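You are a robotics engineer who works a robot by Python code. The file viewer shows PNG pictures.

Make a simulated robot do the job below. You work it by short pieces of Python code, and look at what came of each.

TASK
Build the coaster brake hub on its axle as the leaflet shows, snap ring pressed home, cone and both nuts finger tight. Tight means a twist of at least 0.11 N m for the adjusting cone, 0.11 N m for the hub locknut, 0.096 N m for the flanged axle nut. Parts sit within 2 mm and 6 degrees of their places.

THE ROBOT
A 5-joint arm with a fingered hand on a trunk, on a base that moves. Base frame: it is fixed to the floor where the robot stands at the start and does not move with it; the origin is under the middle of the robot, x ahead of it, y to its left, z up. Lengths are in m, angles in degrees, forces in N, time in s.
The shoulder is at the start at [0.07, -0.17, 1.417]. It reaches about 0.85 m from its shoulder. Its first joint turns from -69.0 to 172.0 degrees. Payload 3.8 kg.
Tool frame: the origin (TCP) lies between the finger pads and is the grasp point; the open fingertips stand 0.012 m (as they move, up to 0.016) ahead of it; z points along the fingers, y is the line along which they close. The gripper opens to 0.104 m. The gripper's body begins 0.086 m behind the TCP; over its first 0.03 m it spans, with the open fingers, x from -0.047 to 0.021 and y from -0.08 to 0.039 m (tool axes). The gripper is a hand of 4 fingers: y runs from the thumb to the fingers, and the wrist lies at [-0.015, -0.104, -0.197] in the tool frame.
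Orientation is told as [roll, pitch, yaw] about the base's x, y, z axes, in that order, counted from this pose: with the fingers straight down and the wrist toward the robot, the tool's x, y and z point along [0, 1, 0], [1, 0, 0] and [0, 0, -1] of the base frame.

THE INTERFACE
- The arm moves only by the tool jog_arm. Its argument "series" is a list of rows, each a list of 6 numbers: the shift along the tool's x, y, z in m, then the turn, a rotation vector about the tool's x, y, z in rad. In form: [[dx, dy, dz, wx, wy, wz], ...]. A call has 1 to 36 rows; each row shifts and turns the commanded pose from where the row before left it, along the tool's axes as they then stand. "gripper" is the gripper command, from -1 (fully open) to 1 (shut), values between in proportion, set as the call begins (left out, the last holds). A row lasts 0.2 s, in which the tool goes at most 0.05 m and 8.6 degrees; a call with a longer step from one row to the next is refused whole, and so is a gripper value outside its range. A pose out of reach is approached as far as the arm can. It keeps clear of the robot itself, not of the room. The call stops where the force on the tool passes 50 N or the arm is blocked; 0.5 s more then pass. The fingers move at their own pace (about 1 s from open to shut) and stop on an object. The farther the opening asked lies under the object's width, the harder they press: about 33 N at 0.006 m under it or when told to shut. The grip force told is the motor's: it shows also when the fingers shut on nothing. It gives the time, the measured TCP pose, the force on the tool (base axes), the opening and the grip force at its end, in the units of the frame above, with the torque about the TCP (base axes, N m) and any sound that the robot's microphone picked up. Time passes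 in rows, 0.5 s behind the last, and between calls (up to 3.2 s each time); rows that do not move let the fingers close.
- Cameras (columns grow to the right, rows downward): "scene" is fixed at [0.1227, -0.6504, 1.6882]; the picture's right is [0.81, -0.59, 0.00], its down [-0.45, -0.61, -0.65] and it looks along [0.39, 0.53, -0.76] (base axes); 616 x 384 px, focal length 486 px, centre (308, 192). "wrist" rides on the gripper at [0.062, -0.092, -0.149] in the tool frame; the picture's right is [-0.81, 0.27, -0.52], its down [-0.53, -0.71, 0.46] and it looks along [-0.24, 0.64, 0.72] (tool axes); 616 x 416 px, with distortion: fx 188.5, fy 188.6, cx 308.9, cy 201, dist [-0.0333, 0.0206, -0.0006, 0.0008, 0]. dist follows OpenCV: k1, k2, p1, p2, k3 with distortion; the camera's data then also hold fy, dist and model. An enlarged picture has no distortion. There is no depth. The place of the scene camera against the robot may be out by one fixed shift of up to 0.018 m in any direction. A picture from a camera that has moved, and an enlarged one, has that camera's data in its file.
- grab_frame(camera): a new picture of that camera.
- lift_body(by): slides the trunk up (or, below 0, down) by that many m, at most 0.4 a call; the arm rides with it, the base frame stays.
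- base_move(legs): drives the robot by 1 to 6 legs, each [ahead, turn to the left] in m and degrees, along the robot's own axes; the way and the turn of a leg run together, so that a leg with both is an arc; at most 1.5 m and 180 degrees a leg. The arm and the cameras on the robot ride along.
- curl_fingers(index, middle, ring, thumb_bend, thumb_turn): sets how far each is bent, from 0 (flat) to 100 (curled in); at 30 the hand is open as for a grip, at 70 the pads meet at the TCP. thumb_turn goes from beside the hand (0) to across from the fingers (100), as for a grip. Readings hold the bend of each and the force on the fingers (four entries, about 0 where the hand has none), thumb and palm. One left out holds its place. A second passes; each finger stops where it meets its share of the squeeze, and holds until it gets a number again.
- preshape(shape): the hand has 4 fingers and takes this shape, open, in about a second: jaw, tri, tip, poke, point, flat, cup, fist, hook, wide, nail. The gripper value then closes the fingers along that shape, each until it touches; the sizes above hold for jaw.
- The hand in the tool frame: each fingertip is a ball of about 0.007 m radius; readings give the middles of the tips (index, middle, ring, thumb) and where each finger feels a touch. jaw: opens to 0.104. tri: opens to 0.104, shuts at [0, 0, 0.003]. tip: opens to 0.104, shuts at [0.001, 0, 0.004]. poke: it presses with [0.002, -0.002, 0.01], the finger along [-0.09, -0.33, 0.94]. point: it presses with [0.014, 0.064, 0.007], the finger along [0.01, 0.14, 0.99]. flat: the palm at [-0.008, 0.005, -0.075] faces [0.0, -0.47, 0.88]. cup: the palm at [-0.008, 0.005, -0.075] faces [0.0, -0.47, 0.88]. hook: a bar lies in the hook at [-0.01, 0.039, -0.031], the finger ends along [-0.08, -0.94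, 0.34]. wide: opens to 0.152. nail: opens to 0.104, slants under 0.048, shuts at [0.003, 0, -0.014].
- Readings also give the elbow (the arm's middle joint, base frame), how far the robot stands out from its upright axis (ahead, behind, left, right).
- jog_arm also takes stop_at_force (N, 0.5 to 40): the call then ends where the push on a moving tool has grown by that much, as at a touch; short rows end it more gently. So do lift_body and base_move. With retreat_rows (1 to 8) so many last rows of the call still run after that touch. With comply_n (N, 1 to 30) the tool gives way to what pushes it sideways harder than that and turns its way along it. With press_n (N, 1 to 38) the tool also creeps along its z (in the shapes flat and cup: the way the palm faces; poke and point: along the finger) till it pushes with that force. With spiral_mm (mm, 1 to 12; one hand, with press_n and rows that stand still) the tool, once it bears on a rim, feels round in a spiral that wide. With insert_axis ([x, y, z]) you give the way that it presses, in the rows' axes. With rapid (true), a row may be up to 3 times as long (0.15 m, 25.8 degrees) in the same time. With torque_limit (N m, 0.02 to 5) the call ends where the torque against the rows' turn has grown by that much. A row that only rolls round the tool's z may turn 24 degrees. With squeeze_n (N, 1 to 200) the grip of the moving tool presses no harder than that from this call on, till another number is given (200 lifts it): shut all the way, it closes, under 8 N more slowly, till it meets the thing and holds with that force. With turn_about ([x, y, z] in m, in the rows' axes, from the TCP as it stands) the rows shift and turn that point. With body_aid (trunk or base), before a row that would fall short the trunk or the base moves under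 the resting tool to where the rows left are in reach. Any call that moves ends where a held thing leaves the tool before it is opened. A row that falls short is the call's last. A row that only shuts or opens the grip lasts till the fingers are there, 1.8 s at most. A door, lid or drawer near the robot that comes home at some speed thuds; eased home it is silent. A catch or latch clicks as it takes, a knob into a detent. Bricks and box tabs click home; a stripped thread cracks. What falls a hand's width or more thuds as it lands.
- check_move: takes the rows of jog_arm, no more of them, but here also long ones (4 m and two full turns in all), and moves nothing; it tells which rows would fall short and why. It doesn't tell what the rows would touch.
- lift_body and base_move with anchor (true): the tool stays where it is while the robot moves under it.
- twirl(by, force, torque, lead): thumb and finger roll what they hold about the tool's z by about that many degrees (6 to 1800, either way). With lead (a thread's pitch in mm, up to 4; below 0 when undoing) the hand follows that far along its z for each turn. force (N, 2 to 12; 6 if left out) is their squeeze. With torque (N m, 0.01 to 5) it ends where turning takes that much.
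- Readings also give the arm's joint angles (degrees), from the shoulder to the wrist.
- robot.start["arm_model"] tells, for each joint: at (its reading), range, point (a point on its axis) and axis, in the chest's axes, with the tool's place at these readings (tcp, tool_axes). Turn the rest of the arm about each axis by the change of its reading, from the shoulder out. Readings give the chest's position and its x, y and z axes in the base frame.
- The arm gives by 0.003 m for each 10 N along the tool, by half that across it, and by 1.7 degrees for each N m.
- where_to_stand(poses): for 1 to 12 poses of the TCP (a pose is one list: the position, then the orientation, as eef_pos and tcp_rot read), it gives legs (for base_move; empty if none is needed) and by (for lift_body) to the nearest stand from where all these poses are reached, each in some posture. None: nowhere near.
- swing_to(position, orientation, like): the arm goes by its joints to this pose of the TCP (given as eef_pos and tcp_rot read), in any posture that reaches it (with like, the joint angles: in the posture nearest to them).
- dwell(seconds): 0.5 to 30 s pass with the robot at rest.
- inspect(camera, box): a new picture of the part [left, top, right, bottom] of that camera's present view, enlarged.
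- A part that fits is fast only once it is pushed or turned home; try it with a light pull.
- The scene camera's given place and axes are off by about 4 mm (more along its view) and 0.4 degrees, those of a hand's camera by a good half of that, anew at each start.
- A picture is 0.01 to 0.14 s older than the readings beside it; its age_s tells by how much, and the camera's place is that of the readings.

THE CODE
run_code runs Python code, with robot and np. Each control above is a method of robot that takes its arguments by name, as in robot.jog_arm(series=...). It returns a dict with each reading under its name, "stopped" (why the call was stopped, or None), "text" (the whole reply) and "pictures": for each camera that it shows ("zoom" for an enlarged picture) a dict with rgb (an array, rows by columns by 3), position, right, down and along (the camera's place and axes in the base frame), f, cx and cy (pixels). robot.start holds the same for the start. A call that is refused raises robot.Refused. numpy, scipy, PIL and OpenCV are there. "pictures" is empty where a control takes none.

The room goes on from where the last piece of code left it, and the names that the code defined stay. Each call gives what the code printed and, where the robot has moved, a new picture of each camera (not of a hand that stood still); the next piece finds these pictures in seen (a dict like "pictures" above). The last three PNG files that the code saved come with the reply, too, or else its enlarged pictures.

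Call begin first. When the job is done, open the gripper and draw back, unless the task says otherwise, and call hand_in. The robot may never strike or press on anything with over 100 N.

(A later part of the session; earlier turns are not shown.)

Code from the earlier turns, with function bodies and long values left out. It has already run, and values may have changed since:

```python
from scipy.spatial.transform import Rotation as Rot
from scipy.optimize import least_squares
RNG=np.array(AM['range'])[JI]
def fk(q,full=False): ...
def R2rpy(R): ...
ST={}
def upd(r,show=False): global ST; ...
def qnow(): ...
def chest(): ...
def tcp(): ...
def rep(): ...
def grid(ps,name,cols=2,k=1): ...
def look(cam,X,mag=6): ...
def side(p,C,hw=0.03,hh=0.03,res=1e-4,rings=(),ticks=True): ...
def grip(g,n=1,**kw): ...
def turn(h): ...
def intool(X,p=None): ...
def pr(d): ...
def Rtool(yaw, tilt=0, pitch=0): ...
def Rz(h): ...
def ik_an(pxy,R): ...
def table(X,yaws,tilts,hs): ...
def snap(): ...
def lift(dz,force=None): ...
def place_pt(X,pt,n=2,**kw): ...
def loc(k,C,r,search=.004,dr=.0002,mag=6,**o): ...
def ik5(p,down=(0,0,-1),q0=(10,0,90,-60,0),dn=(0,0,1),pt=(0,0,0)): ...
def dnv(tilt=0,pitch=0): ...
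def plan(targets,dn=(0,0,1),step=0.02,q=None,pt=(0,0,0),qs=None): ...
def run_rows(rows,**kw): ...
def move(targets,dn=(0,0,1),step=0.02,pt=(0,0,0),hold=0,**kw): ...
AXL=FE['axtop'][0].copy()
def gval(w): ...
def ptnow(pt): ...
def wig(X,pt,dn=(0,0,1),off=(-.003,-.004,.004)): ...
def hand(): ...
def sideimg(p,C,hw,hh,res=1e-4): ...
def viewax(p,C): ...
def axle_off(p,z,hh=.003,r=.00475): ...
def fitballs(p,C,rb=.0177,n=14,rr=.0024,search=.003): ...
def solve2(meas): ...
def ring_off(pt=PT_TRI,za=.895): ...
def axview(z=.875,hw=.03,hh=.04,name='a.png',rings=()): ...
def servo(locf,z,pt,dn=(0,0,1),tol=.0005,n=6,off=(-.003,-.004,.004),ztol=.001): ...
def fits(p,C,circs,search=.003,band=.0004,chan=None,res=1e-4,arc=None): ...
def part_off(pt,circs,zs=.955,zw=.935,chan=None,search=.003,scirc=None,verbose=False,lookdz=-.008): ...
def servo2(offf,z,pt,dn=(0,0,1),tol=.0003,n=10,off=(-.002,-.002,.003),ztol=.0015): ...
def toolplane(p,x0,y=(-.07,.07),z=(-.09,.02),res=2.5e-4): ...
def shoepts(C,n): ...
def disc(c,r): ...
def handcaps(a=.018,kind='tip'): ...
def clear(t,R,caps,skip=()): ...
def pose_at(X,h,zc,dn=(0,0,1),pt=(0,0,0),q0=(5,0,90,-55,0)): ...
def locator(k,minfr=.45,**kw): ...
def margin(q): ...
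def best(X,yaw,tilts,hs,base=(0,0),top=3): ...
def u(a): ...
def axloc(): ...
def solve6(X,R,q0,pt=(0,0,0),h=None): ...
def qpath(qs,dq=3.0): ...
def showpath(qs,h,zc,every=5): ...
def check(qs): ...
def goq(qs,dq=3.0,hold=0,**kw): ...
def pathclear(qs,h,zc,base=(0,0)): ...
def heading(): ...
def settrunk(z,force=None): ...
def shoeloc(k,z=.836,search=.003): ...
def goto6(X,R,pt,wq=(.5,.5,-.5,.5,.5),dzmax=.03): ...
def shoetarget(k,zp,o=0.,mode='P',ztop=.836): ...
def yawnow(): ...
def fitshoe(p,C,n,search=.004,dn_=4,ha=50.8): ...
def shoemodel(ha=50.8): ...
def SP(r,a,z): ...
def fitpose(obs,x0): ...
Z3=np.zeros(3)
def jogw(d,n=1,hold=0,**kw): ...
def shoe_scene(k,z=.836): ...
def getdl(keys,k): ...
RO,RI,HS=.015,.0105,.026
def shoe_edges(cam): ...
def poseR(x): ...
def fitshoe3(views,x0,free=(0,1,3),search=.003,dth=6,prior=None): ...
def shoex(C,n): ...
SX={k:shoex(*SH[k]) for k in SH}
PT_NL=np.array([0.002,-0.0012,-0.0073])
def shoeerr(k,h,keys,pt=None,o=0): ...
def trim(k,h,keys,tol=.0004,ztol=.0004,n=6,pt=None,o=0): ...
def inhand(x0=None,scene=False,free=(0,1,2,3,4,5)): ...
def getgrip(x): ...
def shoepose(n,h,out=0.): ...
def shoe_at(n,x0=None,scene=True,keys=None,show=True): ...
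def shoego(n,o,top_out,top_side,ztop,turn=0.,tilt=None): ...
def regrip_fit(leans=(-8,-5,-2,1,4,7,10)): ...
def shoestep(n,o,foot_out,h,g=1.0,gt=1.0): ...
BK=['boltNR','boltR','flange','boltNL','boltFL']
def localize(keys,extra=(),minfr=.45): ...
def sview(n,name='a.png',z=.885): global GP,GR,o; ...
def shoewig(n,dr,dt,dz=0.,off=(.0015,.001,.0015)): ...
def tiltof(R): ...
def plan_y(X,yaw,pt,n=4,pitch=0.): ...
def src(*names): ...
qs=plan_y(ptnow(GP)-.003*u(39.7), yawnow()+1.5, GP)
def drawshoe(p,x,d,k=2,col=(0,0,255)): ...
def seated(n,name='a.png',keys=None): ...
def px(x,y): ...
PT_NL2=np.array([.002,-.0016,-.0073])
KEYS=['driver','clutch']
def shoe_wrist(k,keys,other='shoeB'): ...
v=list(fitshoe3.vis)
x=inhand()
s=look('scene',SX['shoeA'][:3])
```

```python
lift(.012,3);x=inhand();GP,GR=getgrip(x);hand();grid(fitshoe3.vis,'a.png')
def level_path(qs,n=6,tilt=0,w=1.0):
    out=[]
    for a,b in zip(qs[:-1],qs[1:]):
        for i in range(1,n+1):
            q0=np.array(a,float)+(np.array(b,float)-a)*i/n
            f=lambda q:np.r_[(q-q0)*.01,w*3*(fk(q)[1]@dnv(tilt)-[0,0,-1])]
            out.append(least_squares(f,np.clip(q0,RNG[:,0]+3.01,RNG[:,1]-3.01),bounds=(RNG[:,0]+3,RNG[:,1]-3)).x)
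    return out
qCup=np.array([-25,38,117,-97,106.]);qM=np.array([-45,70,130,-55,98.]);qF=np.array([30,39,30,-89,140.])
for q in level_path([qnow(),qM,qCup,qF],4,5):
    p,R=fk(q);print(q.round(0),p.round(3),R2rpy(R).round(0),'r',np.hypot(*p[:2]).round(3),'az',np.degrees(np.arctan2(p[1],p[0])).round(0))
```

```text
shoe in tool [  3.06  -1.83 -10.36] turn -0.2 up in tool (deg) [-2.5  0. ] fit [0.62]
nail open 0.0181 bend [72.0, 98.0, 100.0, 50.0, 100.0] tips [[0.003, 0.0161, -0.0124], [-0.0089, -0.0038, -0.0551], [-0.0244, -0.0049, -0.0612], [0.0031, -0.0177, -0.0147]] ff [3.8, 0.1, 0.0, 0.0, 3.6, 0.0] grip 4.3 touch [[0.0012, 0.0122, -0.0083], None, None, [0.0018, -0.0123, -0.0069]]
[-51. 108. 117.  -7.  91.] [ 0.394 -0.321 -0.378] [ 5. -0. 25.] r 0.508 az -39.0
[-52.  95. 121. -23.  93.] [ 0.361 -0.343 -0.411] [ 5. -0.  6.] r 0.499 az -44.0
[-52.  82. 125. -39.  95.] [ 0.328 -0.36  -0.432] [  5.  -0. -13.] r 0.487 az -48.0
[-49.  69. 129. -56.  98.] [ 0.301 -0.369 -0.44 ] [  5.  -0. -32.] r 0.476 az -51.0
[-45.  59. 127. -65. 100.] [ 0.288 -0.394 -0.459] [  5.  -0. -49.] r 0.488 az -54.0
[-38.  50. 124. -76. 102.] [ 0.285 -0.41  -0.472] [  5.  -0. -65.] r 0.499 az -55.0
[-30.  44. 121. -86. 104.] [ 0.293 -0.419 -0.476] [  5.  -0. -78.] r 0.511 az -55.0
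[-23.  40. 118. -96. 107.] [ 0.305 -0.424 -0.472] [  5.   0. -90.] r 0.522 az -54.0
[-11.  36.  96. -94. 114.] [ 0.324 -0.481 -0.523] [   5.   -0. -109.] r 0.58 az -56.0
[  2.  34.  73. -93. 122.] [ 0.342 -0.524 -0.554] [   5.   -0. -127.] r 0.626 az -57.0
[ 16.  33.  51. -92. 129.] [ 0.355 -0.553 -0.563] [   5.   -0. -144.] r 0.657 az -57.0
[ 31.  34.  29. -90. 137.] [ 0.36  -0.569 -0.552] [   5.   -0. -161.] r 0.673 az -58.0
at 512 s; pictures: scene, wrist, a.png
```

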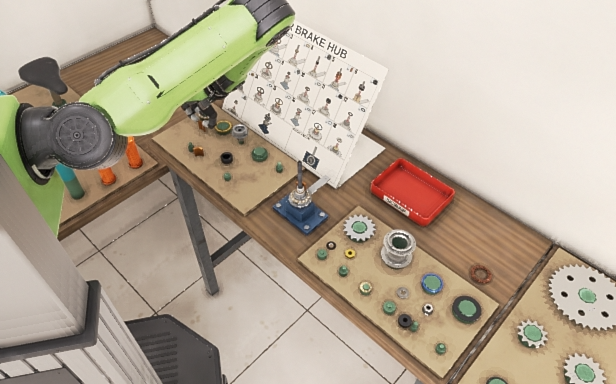

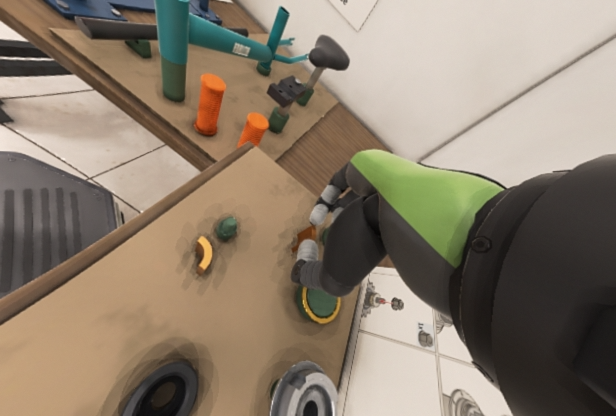

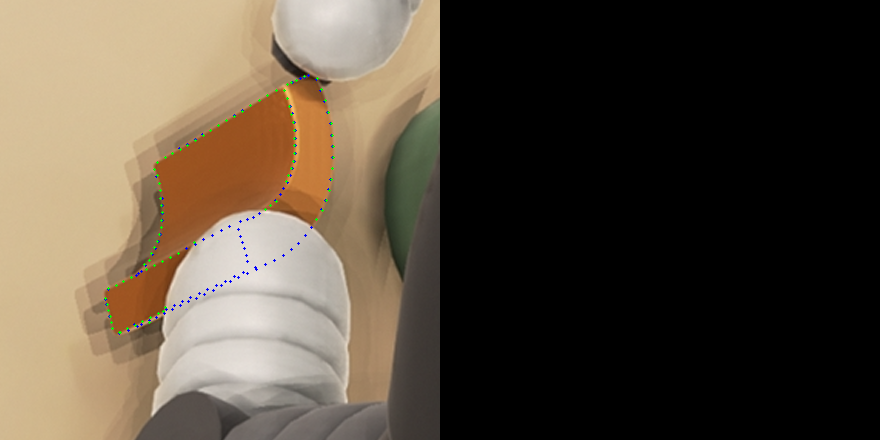

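```python
n=159.7;yw=-110.3
for hb in (45,55,65):
  for d in (.2,.23,.26,.3):
    b=(-d*np.cos(np.radians(hb)),-d*np.sin(np.radians(hb)));print(hb,d,np.round(b,3))
    X=np.r_[AXL[:2]+.0105*u(n)[:2],.892]-Rtool(yw,12)@PT_NL
    best(X,yw,[12],np.arange(50,101,1.),base=b,top=3)
```

```text
45 0.2 [-0.141 -0.141]
   tilt 12 [(19.0, np.float64(64.0), 1.462, [32, 32, 21, -86, 153], [0.28, -0.07, 1.23]), (19.0, np.float64(63.0), 1.455, [31, 32, 26, -89, 153], [0.28, -0.08, 1.22]), (19.0, np.float64(62.0), 1.447, [29, 31, 31, -93, 153], [0.28, -0.09, 1.21])]
45 0.23 [-0.163 -0.163]
   tilt 12 [(21.0, np.float64(65.0), 1.423, [34, 34, 24, -92, 151], [0.27, -0.09, 1.21]), (20.0, np.float64(64.0), 1.415, [33, 34, 29, -95, 151], [0.27, -0.1, 1.2]), (18.0, np.float64(66.0), 1.429, [36, 35, 20, -89, 151], [0.27, -0.08, 1.22])]
45 0.26 [-0.184 -0.184]
   tilt 12 [(19.0, np.float64(67.0), 1.382, [38, 38, 24, -96, 149], [0.26, -0.09, 1.19]), (18.0, np.float64(68.0), 1.389, [39, 38, 20, -93, 149], [0.26, -0.08, 1.2]), (16.0, np.float64(66.0), 1.373, [37, 37, 29, -99, 149], [0.26, -0.1, 1.17])]
45 0.3 [-0.212 -0.212]
   tilt 12 [(16.0, np.float64(72.0), 1.324, [44, 44, 20, -99, 146], [0.25, -0.09, 1.17]), (15.0, np.float64(73.0), 1.33, [44, 45, 17, -96, 146], [0.25, -0.08, 1.18]), (13.0, np.float64(71.0), 1.317, [43, 44, 24, -102, 145], [0.25, -0.1, 1.16])]
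55 0.2 [-0.115 -0.164]
   tilt 12 [(16.0, np.float64(63.0), 1.465, [27, 29, 32, -93, 156], [0.29, -0.11, 1.21]), (16.0, np.float64(62.0), 1.453, [26, 29, 38, -97, 156], [0.29, -0.12, 1.2]), (13.0, np.float64(61.0), 1.438, [25, 29, 44, -102, 155], [0.28, -0.13, 1.18])]
55 0.23 [-0.132 -0.188]
   tilt 12 [(17.0, np.float64(67.0), 1.454, [34, 32, 20, -88, 155], [0.29, -0.09, 1.23]), (17.0, np.float64(66.0), 1.448, [33, 31, 25, -91, 155], [0.29, -0.1, 1.22]), (17.0, np.float64(65.0), 1.44, [31, 31, 30, -95, 155], [0.28, -0.11, 1.21])]
55 0.26 [-0.149 -0.213]
   tilt 12 [(18.0, np.float64(69.0), 1.422, [37, 34, 20, -91, 154], [0.28, -0.09, 1.22]), (18.0, np.float64(68.0), 1.416, [36, 33, 24, -94, 154], [0.28, -0.1, 1.2]), (17.0, np.float64(67.0), 1.407, [35, 33, 29, -98, 154], [0.28, -0.11, 1.19])]
55 0.3 [-0.172 -0.246]
   tilt 12 [(18.0, np.float64(72.0), 1.368, [42, 38, 21, -97, 152], [0.27, -0.11, 1.19]), (15.0, np.float64(73.0), 1.374, [43, 39, 17, -95, 152], [0.27, -0.1, 1.2]), (15.0, np.float64(71.0), 1.361, [41, 38, 25, -100, 152], [0.27, -0.12, 1.18])]
65 0.2 [-0.085 -0.181]
   tilt 12 [(13.0, np.float64(62.0), 1.457, [22, 26, 46, -102, 159], [0.3, -0.14, 1.19]), (8.0, np.float64(61.0), 1.437, [21, 26, 53, -107, 158], [0.29, -0.15, 1.16]), (2.0, np.float64(60.0), 1.411, [21, 26, 59, -113, 158], [0.3, -0.16, 1.14])]
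65 0.23 [-0.097 -0.208]
   tilt 12 [(13.0, np.float64(66.0), 1.467, [29, 27, 30, -94, 159], [0.3, -0.12, 1.22]), (13.0, np.float64(65.0), 1.456, [28, 27, 36, -98, 159], [0.3, -0.13, 1.2]), (12.0, np.float64(64.0), 1.44, [26, 27, 42, -103, 159], [0.29, -0.14, 1.18])]
65 0.26 [-0.11  -0.236]
   tilt 12 [(13.0, np.float64(70.0), 1.457, [36, 30, 18, -89, 159], [0.3, -0.1, 1.24]), (13.0, np.float64(69.0), 1.451, [34, 29, 23, -92, 159], [0.3, -0.11, 1.22]), (13.0, np.float64(68.0), 1.443, [33, 29, 28, -96, 159], [0.3, -0.12, 1.21])]
65 0.3 [-0.127 -0.272]
   tilt 12 [(14.0, np.float64(73.0), 1.417, [40, 33, 17, -93, 158], [0.29, -0.11, 1.22]), (14.0, np.float64(72.0), 1.411, [39, 32, 21, -96, 158], [0.29, -0.12, 1.21]), (14.0, np.float64(71.0), 1.404, [38, 32, 26, -99, 158], [0.29, -0.13, 1.19])]
at 512 s; pictures: none, as the robot has not moved
```

```python
path=level_path([qnow(),qM,qCup],5,5)
print(pathclear([qnow()]+path,65.3,1.485));print(check(path))
lift(.06,3);settrunk(1.485)
goq(path,dq=3.5);rep();hand()
GP,GR=regrip_fit();grid(fitshoe3.vis,'a.png')
```

```text
leaflet 0.153 axle 0.147 lowest z 0.989 max tilt 5
every row is in reach
t 527.2 tcp [0.5125 0.0986 1.0124] [  4.5   0.  -24.1] eef [0.5109 0.0992 1.0134] q [-22.7  40.3 118.2 -96.4 106.7] F [0.3, -1.1, -0.3] open 0.018 grip 3.2 
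nail open 0.018 bend [72.0, 97.0, 99.0, 50.0, 100.0] tips [[0.003, 0.0161, -0.0124], [-0.0091, -0.0027, -0.0537], [-0.0258, -0.0061, -0.0608], [0.0033, -0.0189, -0.0153]] ff [2.8, 0.1, 0.1, 0.0, 3.0, 0.1] grip 3.2 touch [[0.0022, 0.0111, -0.0073], None, None, [0.0021, -0.012, -0.008]]
shoe in tool [  3.26  -1.86 -10.39] up in tool [-5.2  0.2] fit 0.66
at 527 s; pictures: scene, wrist, a.png
```

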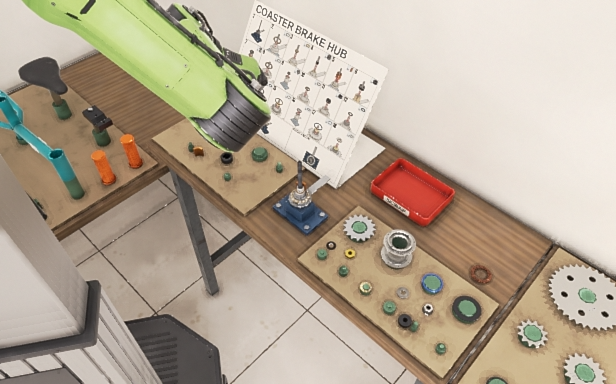

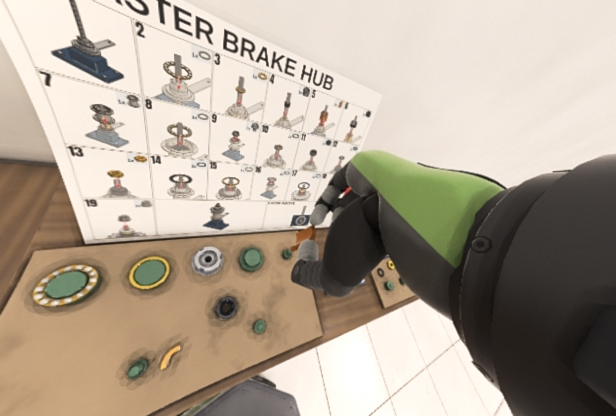

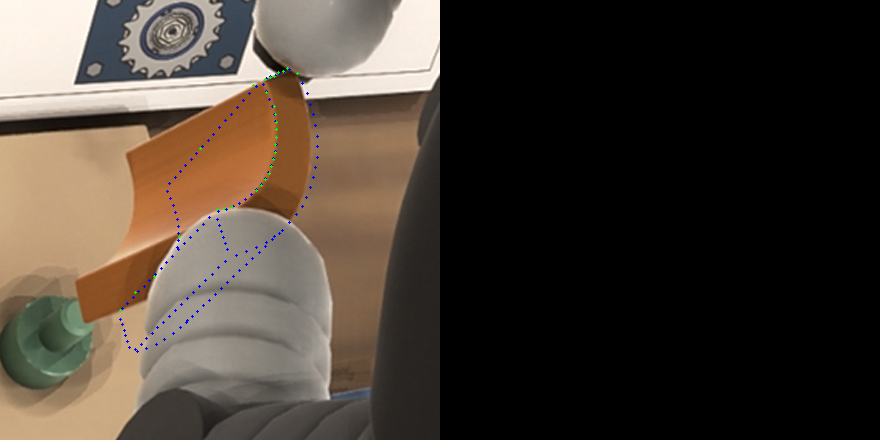

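```python
turn(45)
r=upd(robot.base_move(legs=[[-.23,0]]));print(r['stopped'],ST['robot x, y, heading'])
turn(65);rep();hand()
c=chest()[0];n=159.7;yw=-110.3
X=np.r_[AXL[:2]+.0105*u(n)[:2],.892]
best(X-Rtool(yw,12)@PT_NL,yw,[12],[heading()],base=c[:2],top=3)
```

```text
chest [ 0.0007 -0.0011  1.4841] heading 45.03 [-0.0008, 0.0011, 44.7]
None [-0.1639, -0.1639, 45.1]
chest [-0.1629 -0.1642  1.4851] heading 65.1 [-0.1651, -0.1637, 65.4]
t 532.6 tcp [ 0.3496 -0.0666  1.0139] [  5.   -0.  -24.7] eef [ 0.3496 -0.0684  1.0133] q [-22.9  40.5 118.3 -96.3 107.5] F [0.6, 1.2, 0.0] open 0.018 grip 3.4 
nail open 0.018 bend [72.0, 97.0, 99.0, 50.0, 100.0] tips [[0.003, 0.0161, -0.0124], [-0.0091, -0.0027, -0.0537], [-0.0258, -0.0061, -0.0608], [0.0024, -0.0178, -0.0152]] ff [3.0, 0.0, 0.0, 0.1, 2.9, 0.1] grip 3.4 touch [[0.0021, 0.0119, -0.0077], None, None, [0.0016, -0.012, -0.0069]]
   tilt 12 [(21.0, np.float64(65.10079073412324), 1.422, [35, 34, 24, -92, 151], [0.27, -0.09, 1.21])]
at 533 s; pictures: scene, wrist
```

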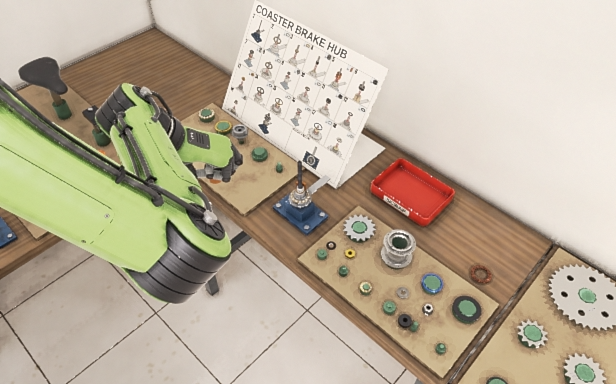

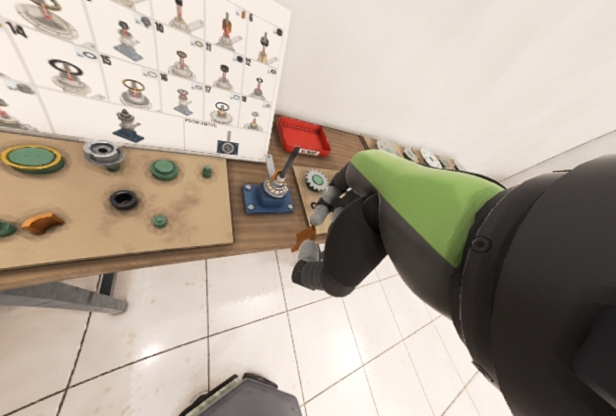

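```python
TILT=12
for d in (.04,.025,.012,.006,0):
    q,z,e=solve6(X+d*u(n),Rtool(yw,TILT),[35,34,24,-92,151],PT_NL);print(d,q.round(1),round(z,4),e)
qP,zP,e=solve6(X+.025*u(n),Rtool(yw,TILT),[35,34,24,-92,151],PT_NL)
path=level_path([qnow(),qP],10,8)[:-1]+[qP]
c,Rc=chest()
for q in path:
    p,R=fk(q);print(q.round(0),(c+Rc@p).round(3),R2rpy(Rc@R).round(0))
print(pathclear([qnow()]+path,heading(),c[2],c[:2]));print(check(path))
```

```text
0.04 [ 31.   30.2  25.9 -90.8 155.7] 1.4586 5.072258242035929e-15
0.025 [ 32.4  31.8  24.9 -90.9 154. ] 1.4462 6.1743815123837095e-12
0.012 [ 33.5  33.2  24.3 -91.3 152.5] 1.4341 4.303277430394385e-15
0.006 [ 34.   33.8  24.2 -91.6 151.8] 1.4282 4.167088772710236e-10
0 [ 34.5  34.5  24.1 -91.9 151.1] 1.4219 5.38875514782613e-12
[-17.  39. 109. -95. 112.] [ 0.384 -0.057  1.   ] [  8.   0. -34.]
[-12.  37. 100. -95. 117.] [ 0.41  -0.064  0.978] [  8.  -0. -43.]
[ -7.  36.  90. -95. 121.] [ 0.43  -0.07   0.959] [  8.  -0. -52.]
[ -1.  35.  80. -95. 125.] [ 0.447 -0.075  0.942] [  8.  -0. -61.]
[  4.  33.  71. -94. 129.] [ 0.458 -0.078  0.928] [  8.  -0. -70.]
[  9.  32.  61. -94. 134.] [ 0.466 -0.079  0.917] [  8.   0. -78.]
[ 15.  31.  52. -93. 138.] [ 0.469 -0.076  0.91 ] [  8.   0. -86.]
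[ 21.  30.  43. -93. 143.] [ 0.469 -0.071  0.906] [  8.   0. -94.]
[ 27.  30.  34. -92. 147.] [ 0.466 -0.063  0.906] [   8.    0. -101.]
[ 32.  32.  25. -91. 154.] [ 0.487 -0.079  0.923] [  12.    0. -110.]
leaflet 0.162 axle 0.020 lowest z 0.886 max tilt 12
every row is in reach
at 533 s; pictures: scene, wrist
```

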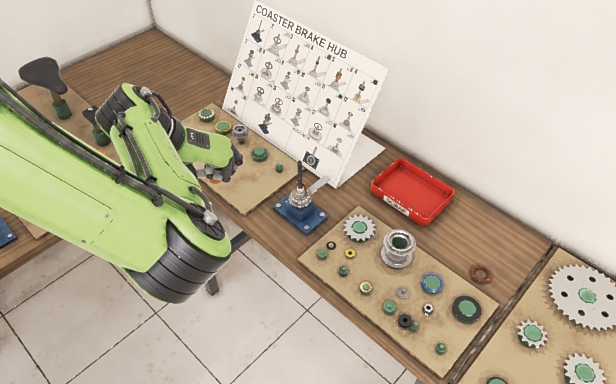

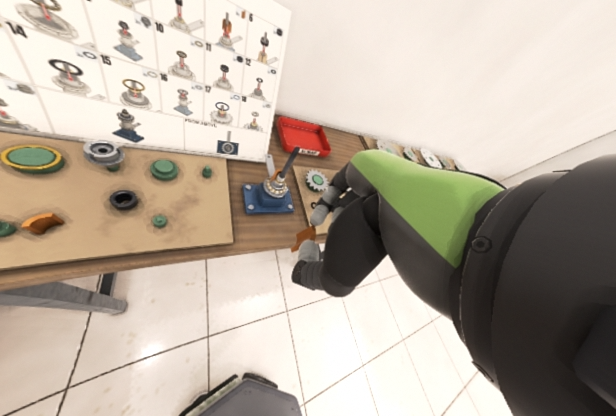

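```python
path=level_path([qnow(),qP],10,12)[:-1]+[qP]
print(pathclear([qnow()]+path,heading(),c[2],c[:2]))
goq(path,dq=3,hold=1);rep();hand()
GP,GR=regrip_fit(leans=(-8,-5,-2,1,4))
localize.last=np.zeros(3)
o=sview(159.7,z=.895)
```

```text
leaflet 0.161 axle 0.007 lowest z 0.903 max tilt 12
t 541.2 tcp [ 0.4867 -0.0814  0.9222] [  11.8   -0.  -110.4] eef [ 0.4868 -0.0798  0.9223] q [ 32.7  31.8  24.1 -90.5 153.9] F [0.3, 0.3, 0.0] open 0.0181 grip 2.8 
nail open 0.0181 bend [72.0, 97.0, 99.0, 50.0, 100.0] tips [[0.003, 0.0161, -0.0124], [-0.0091, -0.0027, -0.0537], [-0.0258, -0.0061, -0.0608], [0.0031, -0.0179, -0.0152]] ff [3.0, 0.0, 0.0, 0.0, 3.0, 0.0] grip 2.8 touch [[0.0021, 0.0116, -0.0071], None, None, [0.0034, -0.0116, -0.0078]]
shoe in tool [ 2.4  -0.39 -8.54] up in tool [-2.4  2.5] fit 0.68
seen-known [ 1.9  -0.59 -0.61] ['boltR', 'flange', 'boltNL', 'boltFL'] [0.1, 0.08, 0.15, 0.09]
foot out 21.15 side 1.90 | top out 27.52 side 3.00 | turn -1.7 | foot over shelf 36.9 | fit [0.65, 0.0]
at 541 s; pictures: scene, wrist, a.png
```

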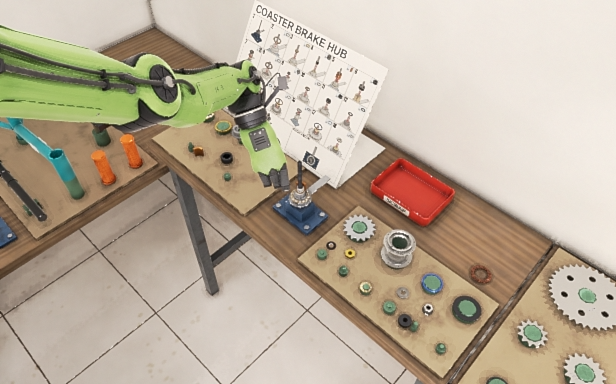

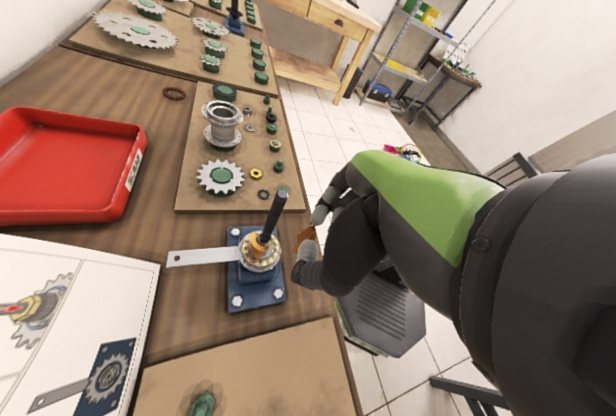

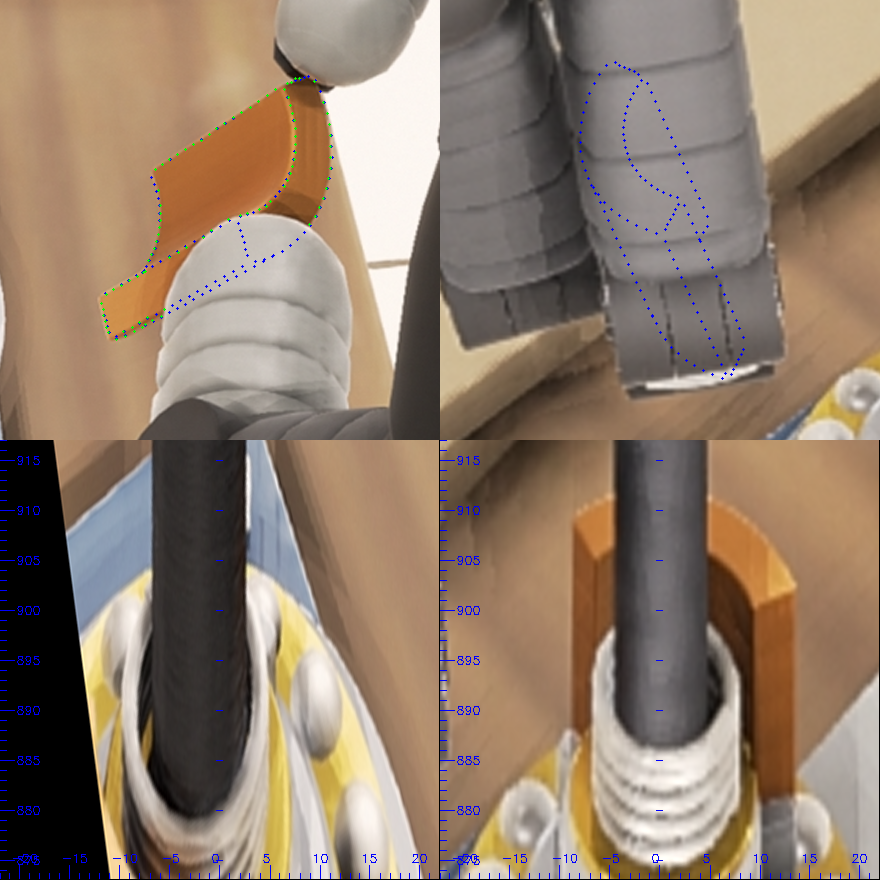

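```python
def held_fit(leans=None,y0=-.0018,w=None):
    t,R=tcp();w=w or look('wrist',t+R@GP-[0,0,.012]);best_=None
    a0=np.degrees((R.T@(R@GR)[:,2])[0])
    for a in (leans if leans is not None else a0+np.array([-3,0,3,6.])):
        Rs=R@Rot.from_euler('y',-a,degrees=True).as_matrix()@Rtool(0,0).T@Rz(-90);zv=Rs[:,2]
        x0=np.r_[t+R@GP,np.arctan2(Rs[1,0],Rs[0,0]),-zv[1],zv[0]]
        x=fitshoe3([(w,Z3)],x0,search=.001,dth=0)
        for it in range(2):
            oo=w['position'];ay,by=(R.T@(oo-t))[1],(R.T@(x[:3]-t))[1];x[:3]=oo+(x[:3]-oo)*(y0-ay)/(by-ay)
            x=fitshoe3([(w,Z3)],x,free=range(6),search=0,prior=np.array([0,0,5,0,.3,.3]))
        if best_ is None or fitshoe3.fr[0]>best_[0]: best_=(fitshoe3.fr[0],x,fitshoe3.vis[0])
    x=best_[1];Rs=poseR(x);print('shoe in tool',(R.T@(x[:3]-t)*1e3).round(2),'up in tool',np.degrees((R.T@Rs[:,2])[:2]).round(1),'fit',best_[0]);held_fit.vis=best_[2];held_fit.w=w
    return x
def wview(n,leans=None,name='a.png',keys=None):
    global o,GP,GR
    x=held_fit(leans);GP,GR=getgrip(x);dl=localize(keys or BK);x=x.copy();x[:3]-=dl
    Rs=poseR(x);foot=x[:3]+Rs@[0,0,-HS];er,et=u(n),u(n+90);ref=AXL*[1,1,0]+.00964*er
    o=dict(x=x,dl=dl,foot=foot,fr=((foot-ref)@er),ft=((foot-ref)@et),tr=(x[:3]-ref)@er,tt=(x[:3]-ref)@et,th=(np.degrees(x[3])-n+180)%360-180,h=foot[2]-.869)
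    print('foot out %.2f side %.2f | top out %.2f side %.2f | turn %.1f | foot over shelf %.1f'%(o['fr']*1e3,o['ft']*1e3,o['tr']*1e3,o['tt']*1e3,o['th'],o['h']*1e3))
    s=look('scene',AXL*[1,1,0]+[0,0,.885]);grid([held_fit.vis,held_fit.w,side(s,AXL*[1,1,0]+[0,0,.885],.025,.022)],name);return o
GP=np.array([.0032,-.0018,-.0103]);o=wview(159.7,leans=(-6,-3,0))
shoestep(159.7,o,.006,.022,gt=.5);rep();o=wview(159.7)
```

```text
shoe in tool [  3.32  -1.81 -10.56] up in tool [-1.8  1.6] fit 0.61
seen-known [ 1.9  -0.61 -0.64] ['boltR', 'flange', 'boltNL', 'boltFL'] [0.11, 0.09, 0.14, 0.11]
foot out 20.94 side 0.84 | top out 27.05 side 1.56 | turn -2.0 | foot over shelf 39.6
t 544.7 tcp [ 0.5014 -0.0852  0.9056] [  12.3    0.1 -109.4] eef [ 0.501  -0.0853  0.9053] q [ 32.5  33.3  26.1 -91.6 152.1] F [0.3, 0.2, 0.0] open 0.0181 grip 3.1 
shoe in tool [ 3.35 -1.91 -9.99] up in tool [-1.   0.9] fit 0.57
seen-known [ 2.32 -0.04 -0.39] ['boltR', 'flange', 'boltNL', 'boltFL'] [0.03, 0.04, 0.08, 0.12]
foot out 6.06 side 0.05 | top out 12.05 side 0.58 | turn -0.8 | foot over shelf 22.2
at 545 s; pictures: scene, wrist, a.png
```

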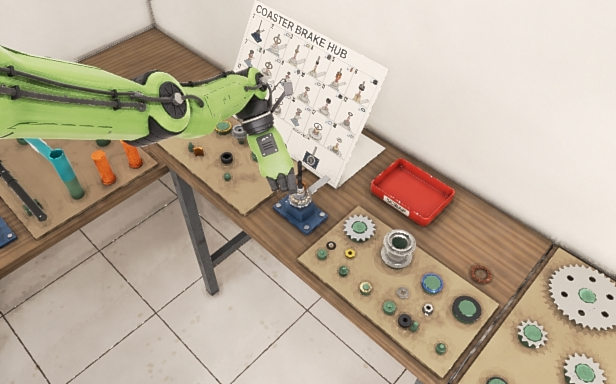

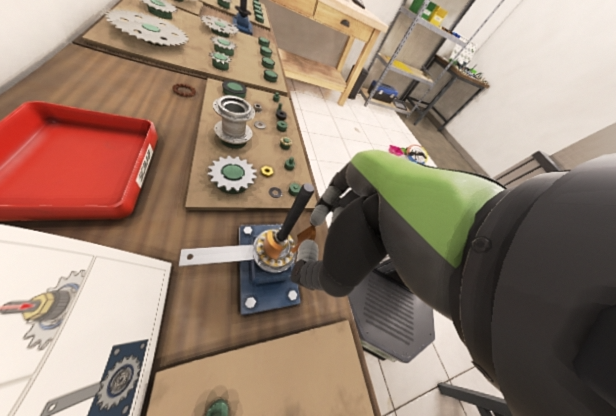

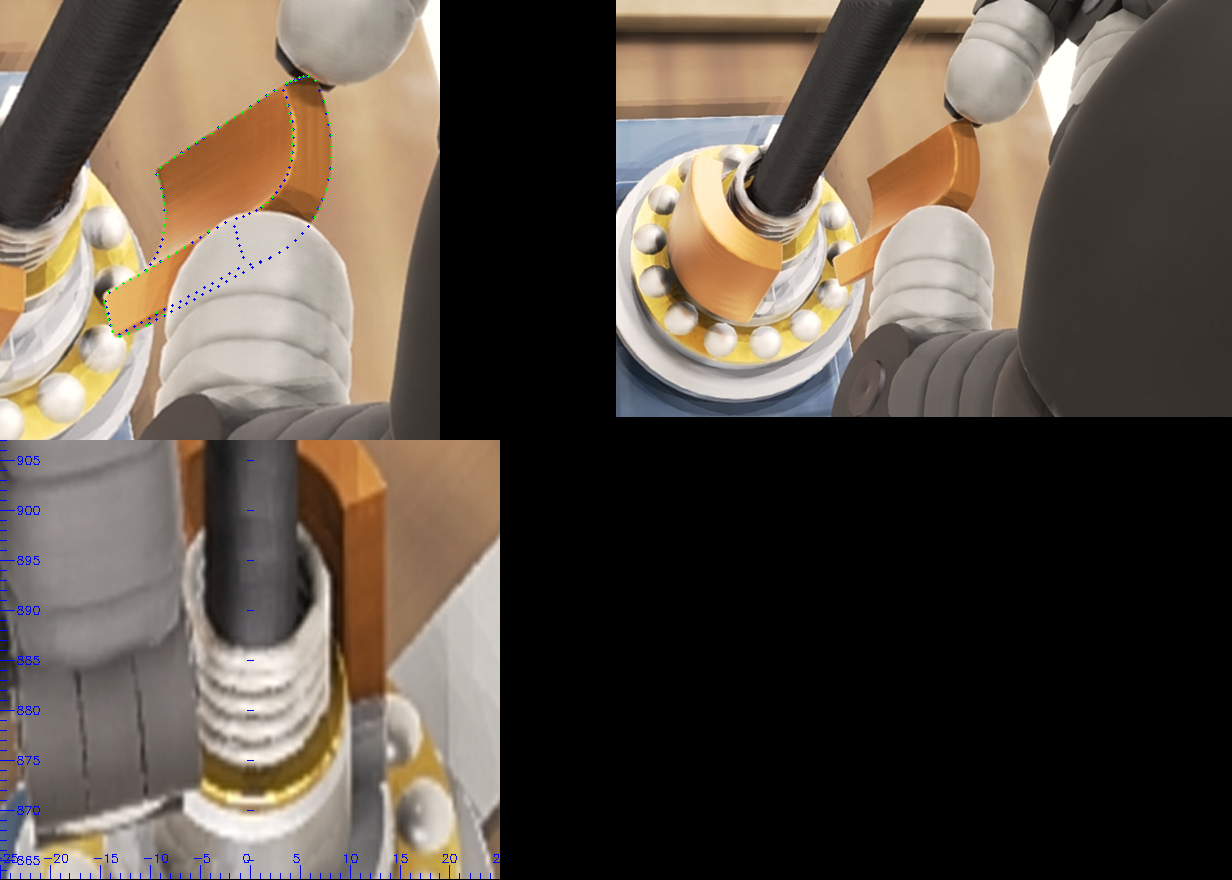

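```python
shoestep(159.7,o,.0025,.013,gt=.7);o=wview(159.7)
if abs(o['ft'])<.0012 and o['fr']>.0014:
    lift(.0035-o['h'],1.5);rep();o=wview(159.7)
```

```text
shoe in tool [ 3.28 -1.83 -9.83] up in tool [-0.8  0.9] fit 0.5
seen-known [ 1.62 -1.46  0.19] ['boltR', 'flange', 'boltNL', 'boltFL'] [0.17, 0.03, 0.11, 0.07]
foot out 2.77 side -0.49 | top out 8.43 side 0.05 | turn 0.2 | foot over shelf 13.2
t 548.5 tcp [ 0.5044 -0.086   0.8867] [  11.8   -0.  -108.9] eef [ 0.5053 -0.0867  0.8871] q [ 33.   33.7  26.  -92.  150.9] F [0.3, -0.3, -0.4] open 0.0181 grip 3.0 
shoe in tool [ 3.28 -1.89 -9.89] up in tool [-0.9  1.3] fit 0.44
seen-known [ 2.21 -0.14 -0.34] ['boltR', 'flange', 'boltNL', 'boltFL'] [0.04, 0.05, 0.05, 0.07]
foot out 3.23 side -0.50 | top out 8.91 side 0.19 | turn -0.0 | foot over shelf 3.0
at 549 s; pictures: scene, wrist, a.png
```

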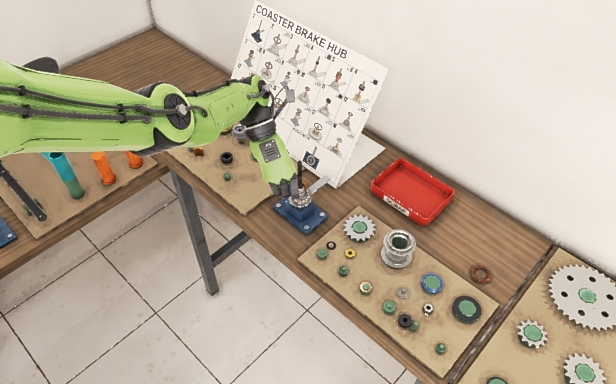

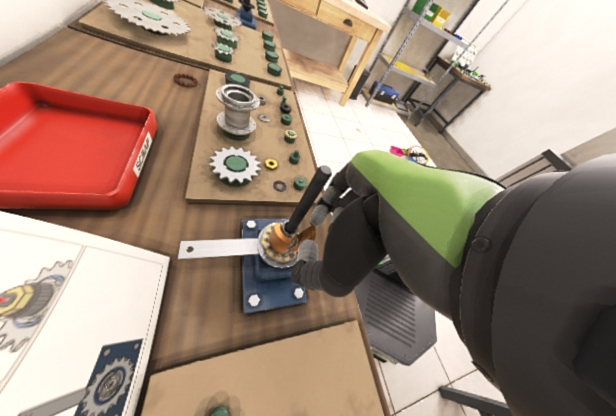

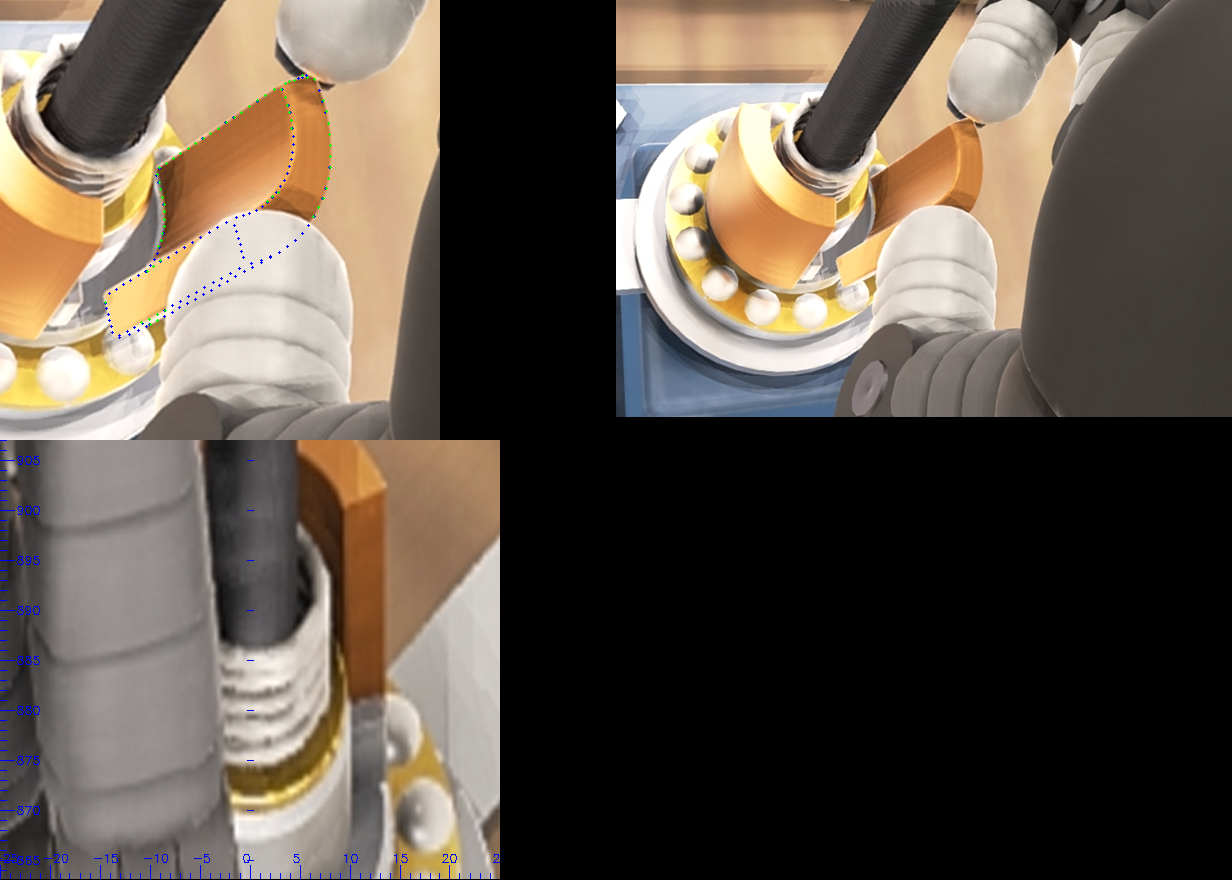

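```python
qs=plan_y(ptnow(GP)-.009*u(159.7), yawnow(), GP)
qs=plan_y(ptnow(GP)-.0045*u(159.7)+.0002*u(249.7)+[0,0,.0005], yawnow(), GP)
if 9<tiltof(chest()[1]@fk(qs[-1])[1])<20:
    goq(qs,dq=.7,hold=1);rep();o=wview(159.7)
```

```text
Traceback (most recent call last):
  File "code129", line 1, in <module>
    qs=plan_y(ptnow(GP)-.009*u(159.7), yawnow(), GP)
  File "code97", line 8, in plan_y
    if e>1e-4: raise RuntimeError('plan_y %s'%q)
               ^^^^^^^^^^^^^^^^^^^^^^^^^^^^^^^^^
RuntimeError: plan_y [ 34.7138  33.985   22.9205 -90.6269 149.6581]
at 549 s; pictures: none, as the robot has not moved
```

```python
def step6(d,yaw=None,tilt=None,pt=None):
    pt=GP if pt is None else pt
    X=ptnow(pt)+d;q,zc,e=solve6(X,Rtool(yawnow() if yaw is None else yaw,TILT if tilt is None else tilt),qnow(),pt);dz=zc-chest()[0][2]
    assert e<1e-4 and np.abs(q-qnow()).max()<5
    if dz>.0003: lift(dz)
    goq([q],dq=1,hold=1);dz=X[2]-ptnow(pt)[2]
    if dz<-.0003: lift(dz,2)
    print('  step residual',((X-ptnow(pt))*1e3).round(2),'F',ST['ft_force'])
step6(-.004*u(159.7)+.0002*u(249.7),yaw=-108.9);rep();o=wview(159.7)
```

```text
step residual [-0.32  1.67 -0.79] F [0.3, 0.3, -1.4]
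t 550.0 tcp [ 0.5085 -0.0893  0.8875] [  12.2    0.2 -108.8] eef [ 0.5084 -0.0892  0.8878] q [ 33.   34.1  25.7 -91.3 150.7] F [0.3, 0.3, -1.4] open 0.0181 grip 2.6 
shoe in tool [  3.72  -1.78 -10.17] up in tool [4.9 1.4] fit 0.41
seen-known [ 2.15 -0.46 -0.33] ['boltR', 'flange', 'boltNL', 'boltFL'] [0.09, 0.11, 0.07, 0.09]
foot out 0.43 side 0.81 | top out 3.69 side 1.63 | turn -1.8 | foot over shelf 3.7
at 550 s; pictures: scene, wrist, a.png
```

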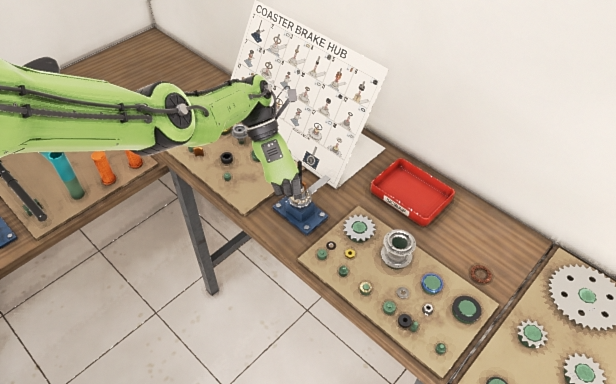

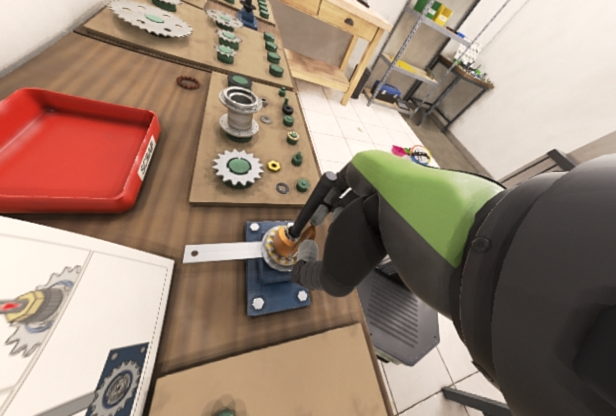

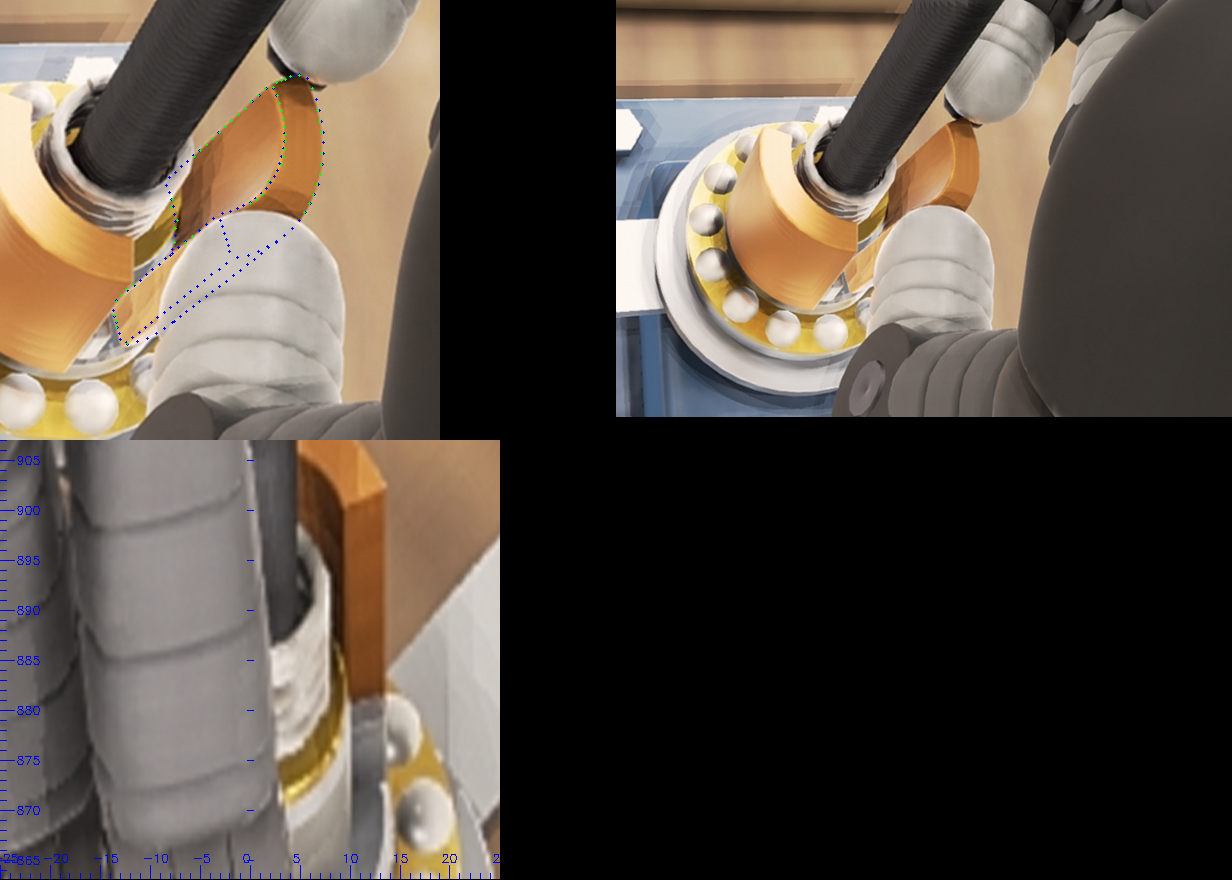

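```python
TILT=14.5
step6(-.0028*u(159.7)-.0012*u(249.7),yaw=-108.5);rep();o=wview(159.7,leans=(8,11,14,17))
```

```text
Traceback (most recent call last):
  File "code131", line 2, in <module>
    step6(-.0028*u(159.7)-.0012*u(249.7),yaw=-108.5);rep();o=wview(159.7,leans=(8,11,14,17))
    ~~~~~^^^^^^^^^^^^^^^^^^^^^^^^^^^^^^^^^^^^^^^^^^^
  File "code130", line 4, in step6
    assert e<1e-4 and np.abs(q-qnow()).max()<5
           ^^^^^^^^^^^^^^^^^^^^^^^^^^^^^^^^^^^
AssertionError
at 550 s; pictures: none, as the robot has not moved
```

```python
X=ptnow(GP)-.0028*u(159.7)-.0012*u(249.7)
for ti in (12,13,14,15):
  for yw_ in (-108.5,-110):
    q,zc,e=solve6(X,Rtool(yw_,ti),qnow(),GP);print(ti,yw_,(q-qnow()).round(1),round((zc-chest()[0][2])*1e3,1),e)
print(intool(AXL)*1e3)
```

```text
12 -108.5 [ 0.1  0.4  0.8 -1.  -0.7] -5.7 1.2331275680017503e-10
12 -110 [ 1.3  0.5 -1.  -0.9  0.1] -8.0 1.0212021671791762e-11
13 -108.5 [-1.3  0.3  3.4 -2.   0.3] -6.9 1.3601520056409753e-14
13 -110 [-0.1  0.4  1.6 -2.   1.1] -8.8 2.0717506377756414e-09
14 -108.5 [-2.7  0.3  6.1 -3.2  1.2] -9.0 1.349116012271238e-11
14 -110 [-1.5  0.4  4.3 -3.1  2. ] -10.5 2.6828178148478067e-13
15 -108.5 [-4.1  0.4  8.8 -4.4  2.1] -11.8 1.0170525397362508e-09
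15 -110 [-2.8  0.4  7.  -4.3  2.9] -13.0 7.451784681385741e-11
[ 30.0649  -3.0519 -79.2692]
at 550 s; pictures: none, as the robot has not moved
```

```python
TILT=12
step6(-.0014*u(159.7)-.0008*u(249.7),yaw=-108.7);step6(-.0014*u(159.7)-.0004*u(249.7),yaw=-108.7);rep();o=wview(159.7,leans=(6,9,12,15))
```

```text
step residual [ 1.24 -1.15 -0.73] F [0.3, -0.3, 0.4]
  step residual [-1.48 -0.27 -0.35] F [0.0, 0.6, -0.7]
t 552.4 tcp [ 0.5117 -0.0877  0.8886] [  12.    -0.1 -108.8] eef [ 0.511  -0.0885  0.8872] q [ 33.2  34.5  26.5 -92.6 150.2] F [0.0, 0.6, -0.7] open 0.0179 grip 2.7 
shoe in tool [  4.13  -1.78 -10.04] up in tool [11.4  0.5] fit 0.41
seen-known [2.47 0.27 0.14] ['boltR', 'flange', 'boltNL', 'boltFL'] [0.04, 0.06, 0.04, 0.07]
foot out 0.56 side -0.40 | top out 0.79 side -0.21 | turn -1.2 | foot over shelf 4.1
at 552 s; pictures: scene, wrist, a.png
```

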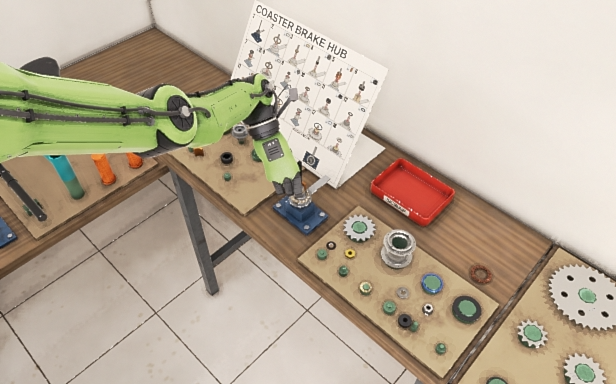

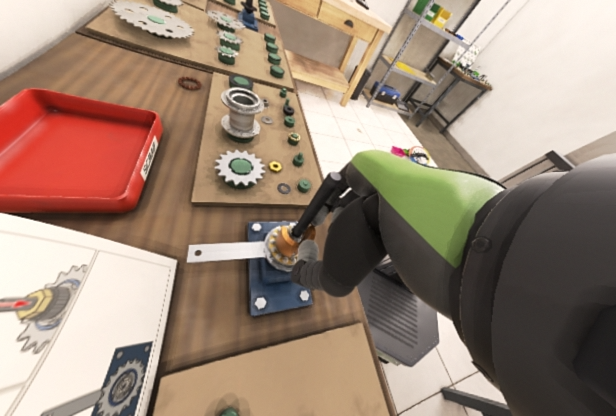

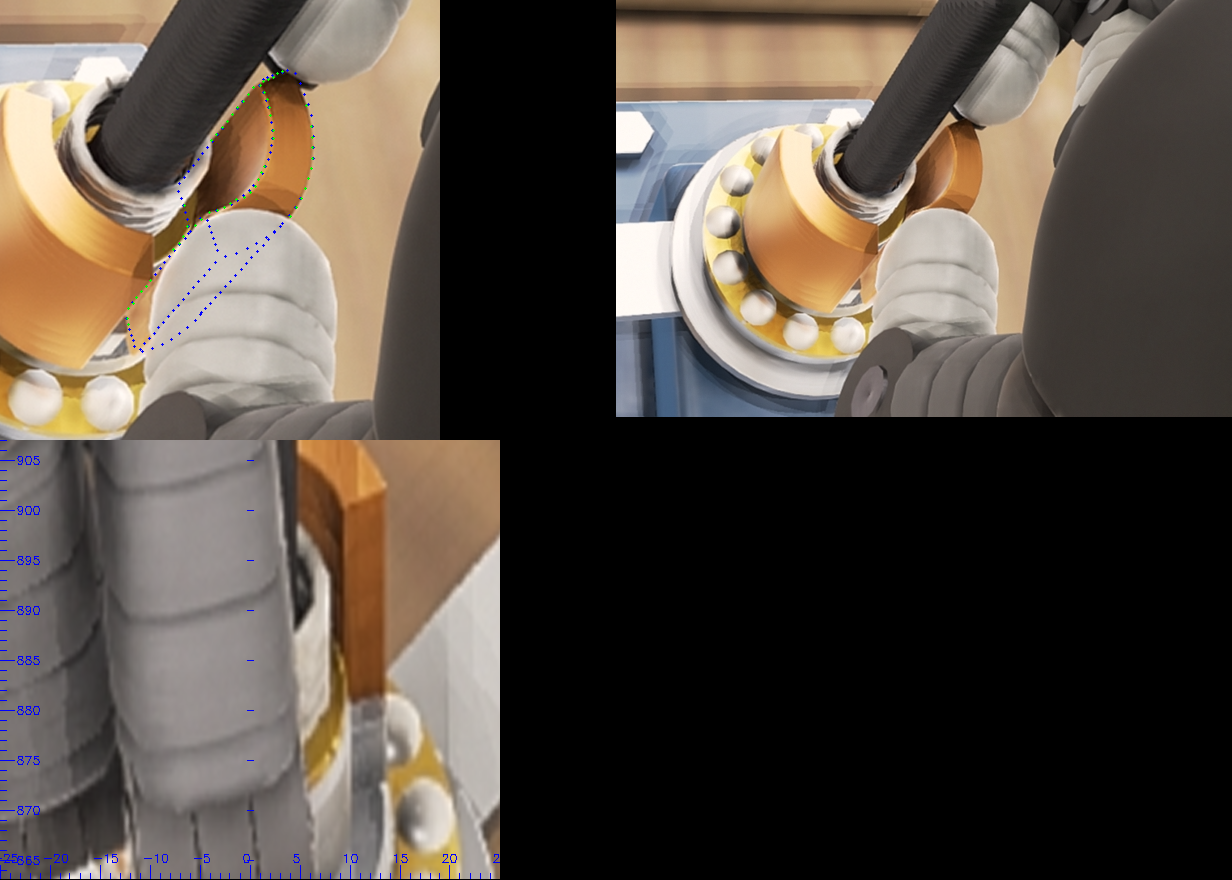

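```python
lift(-.004,1.5);r=upd(robot.dwell(seconds=.6));rep();o=wview(159.7,leans=(9,12,15))
```

```text
t 554.2 tcp [ 0.5111 -0.0881  0.8859] [  12.    -0.2 -108.8] eef [ 0.5114 -0.0884  0.8853] q [ 33.1  34.6  27.1 -93.2 150.1] F [-0.22, -0.1, -0.23] open 0.0181 grip 3.0 
shoe in tool [  4.13  -1.86 -10.09] up in tool [10.2  2.5] fit 0.36
seen-known [ 2.03 -0.35  0.56] ['boltR', 'flange', 'boltNL', 'boltFL'] [0.01, 0.07, 0.09, 0.07]
foot out 0.23 side -1.55 | top out 1.00 side -0.51 | turn -1.8 | foot over shelf 1.1
at 554 s; pictures: scene, wrist, a.png
```

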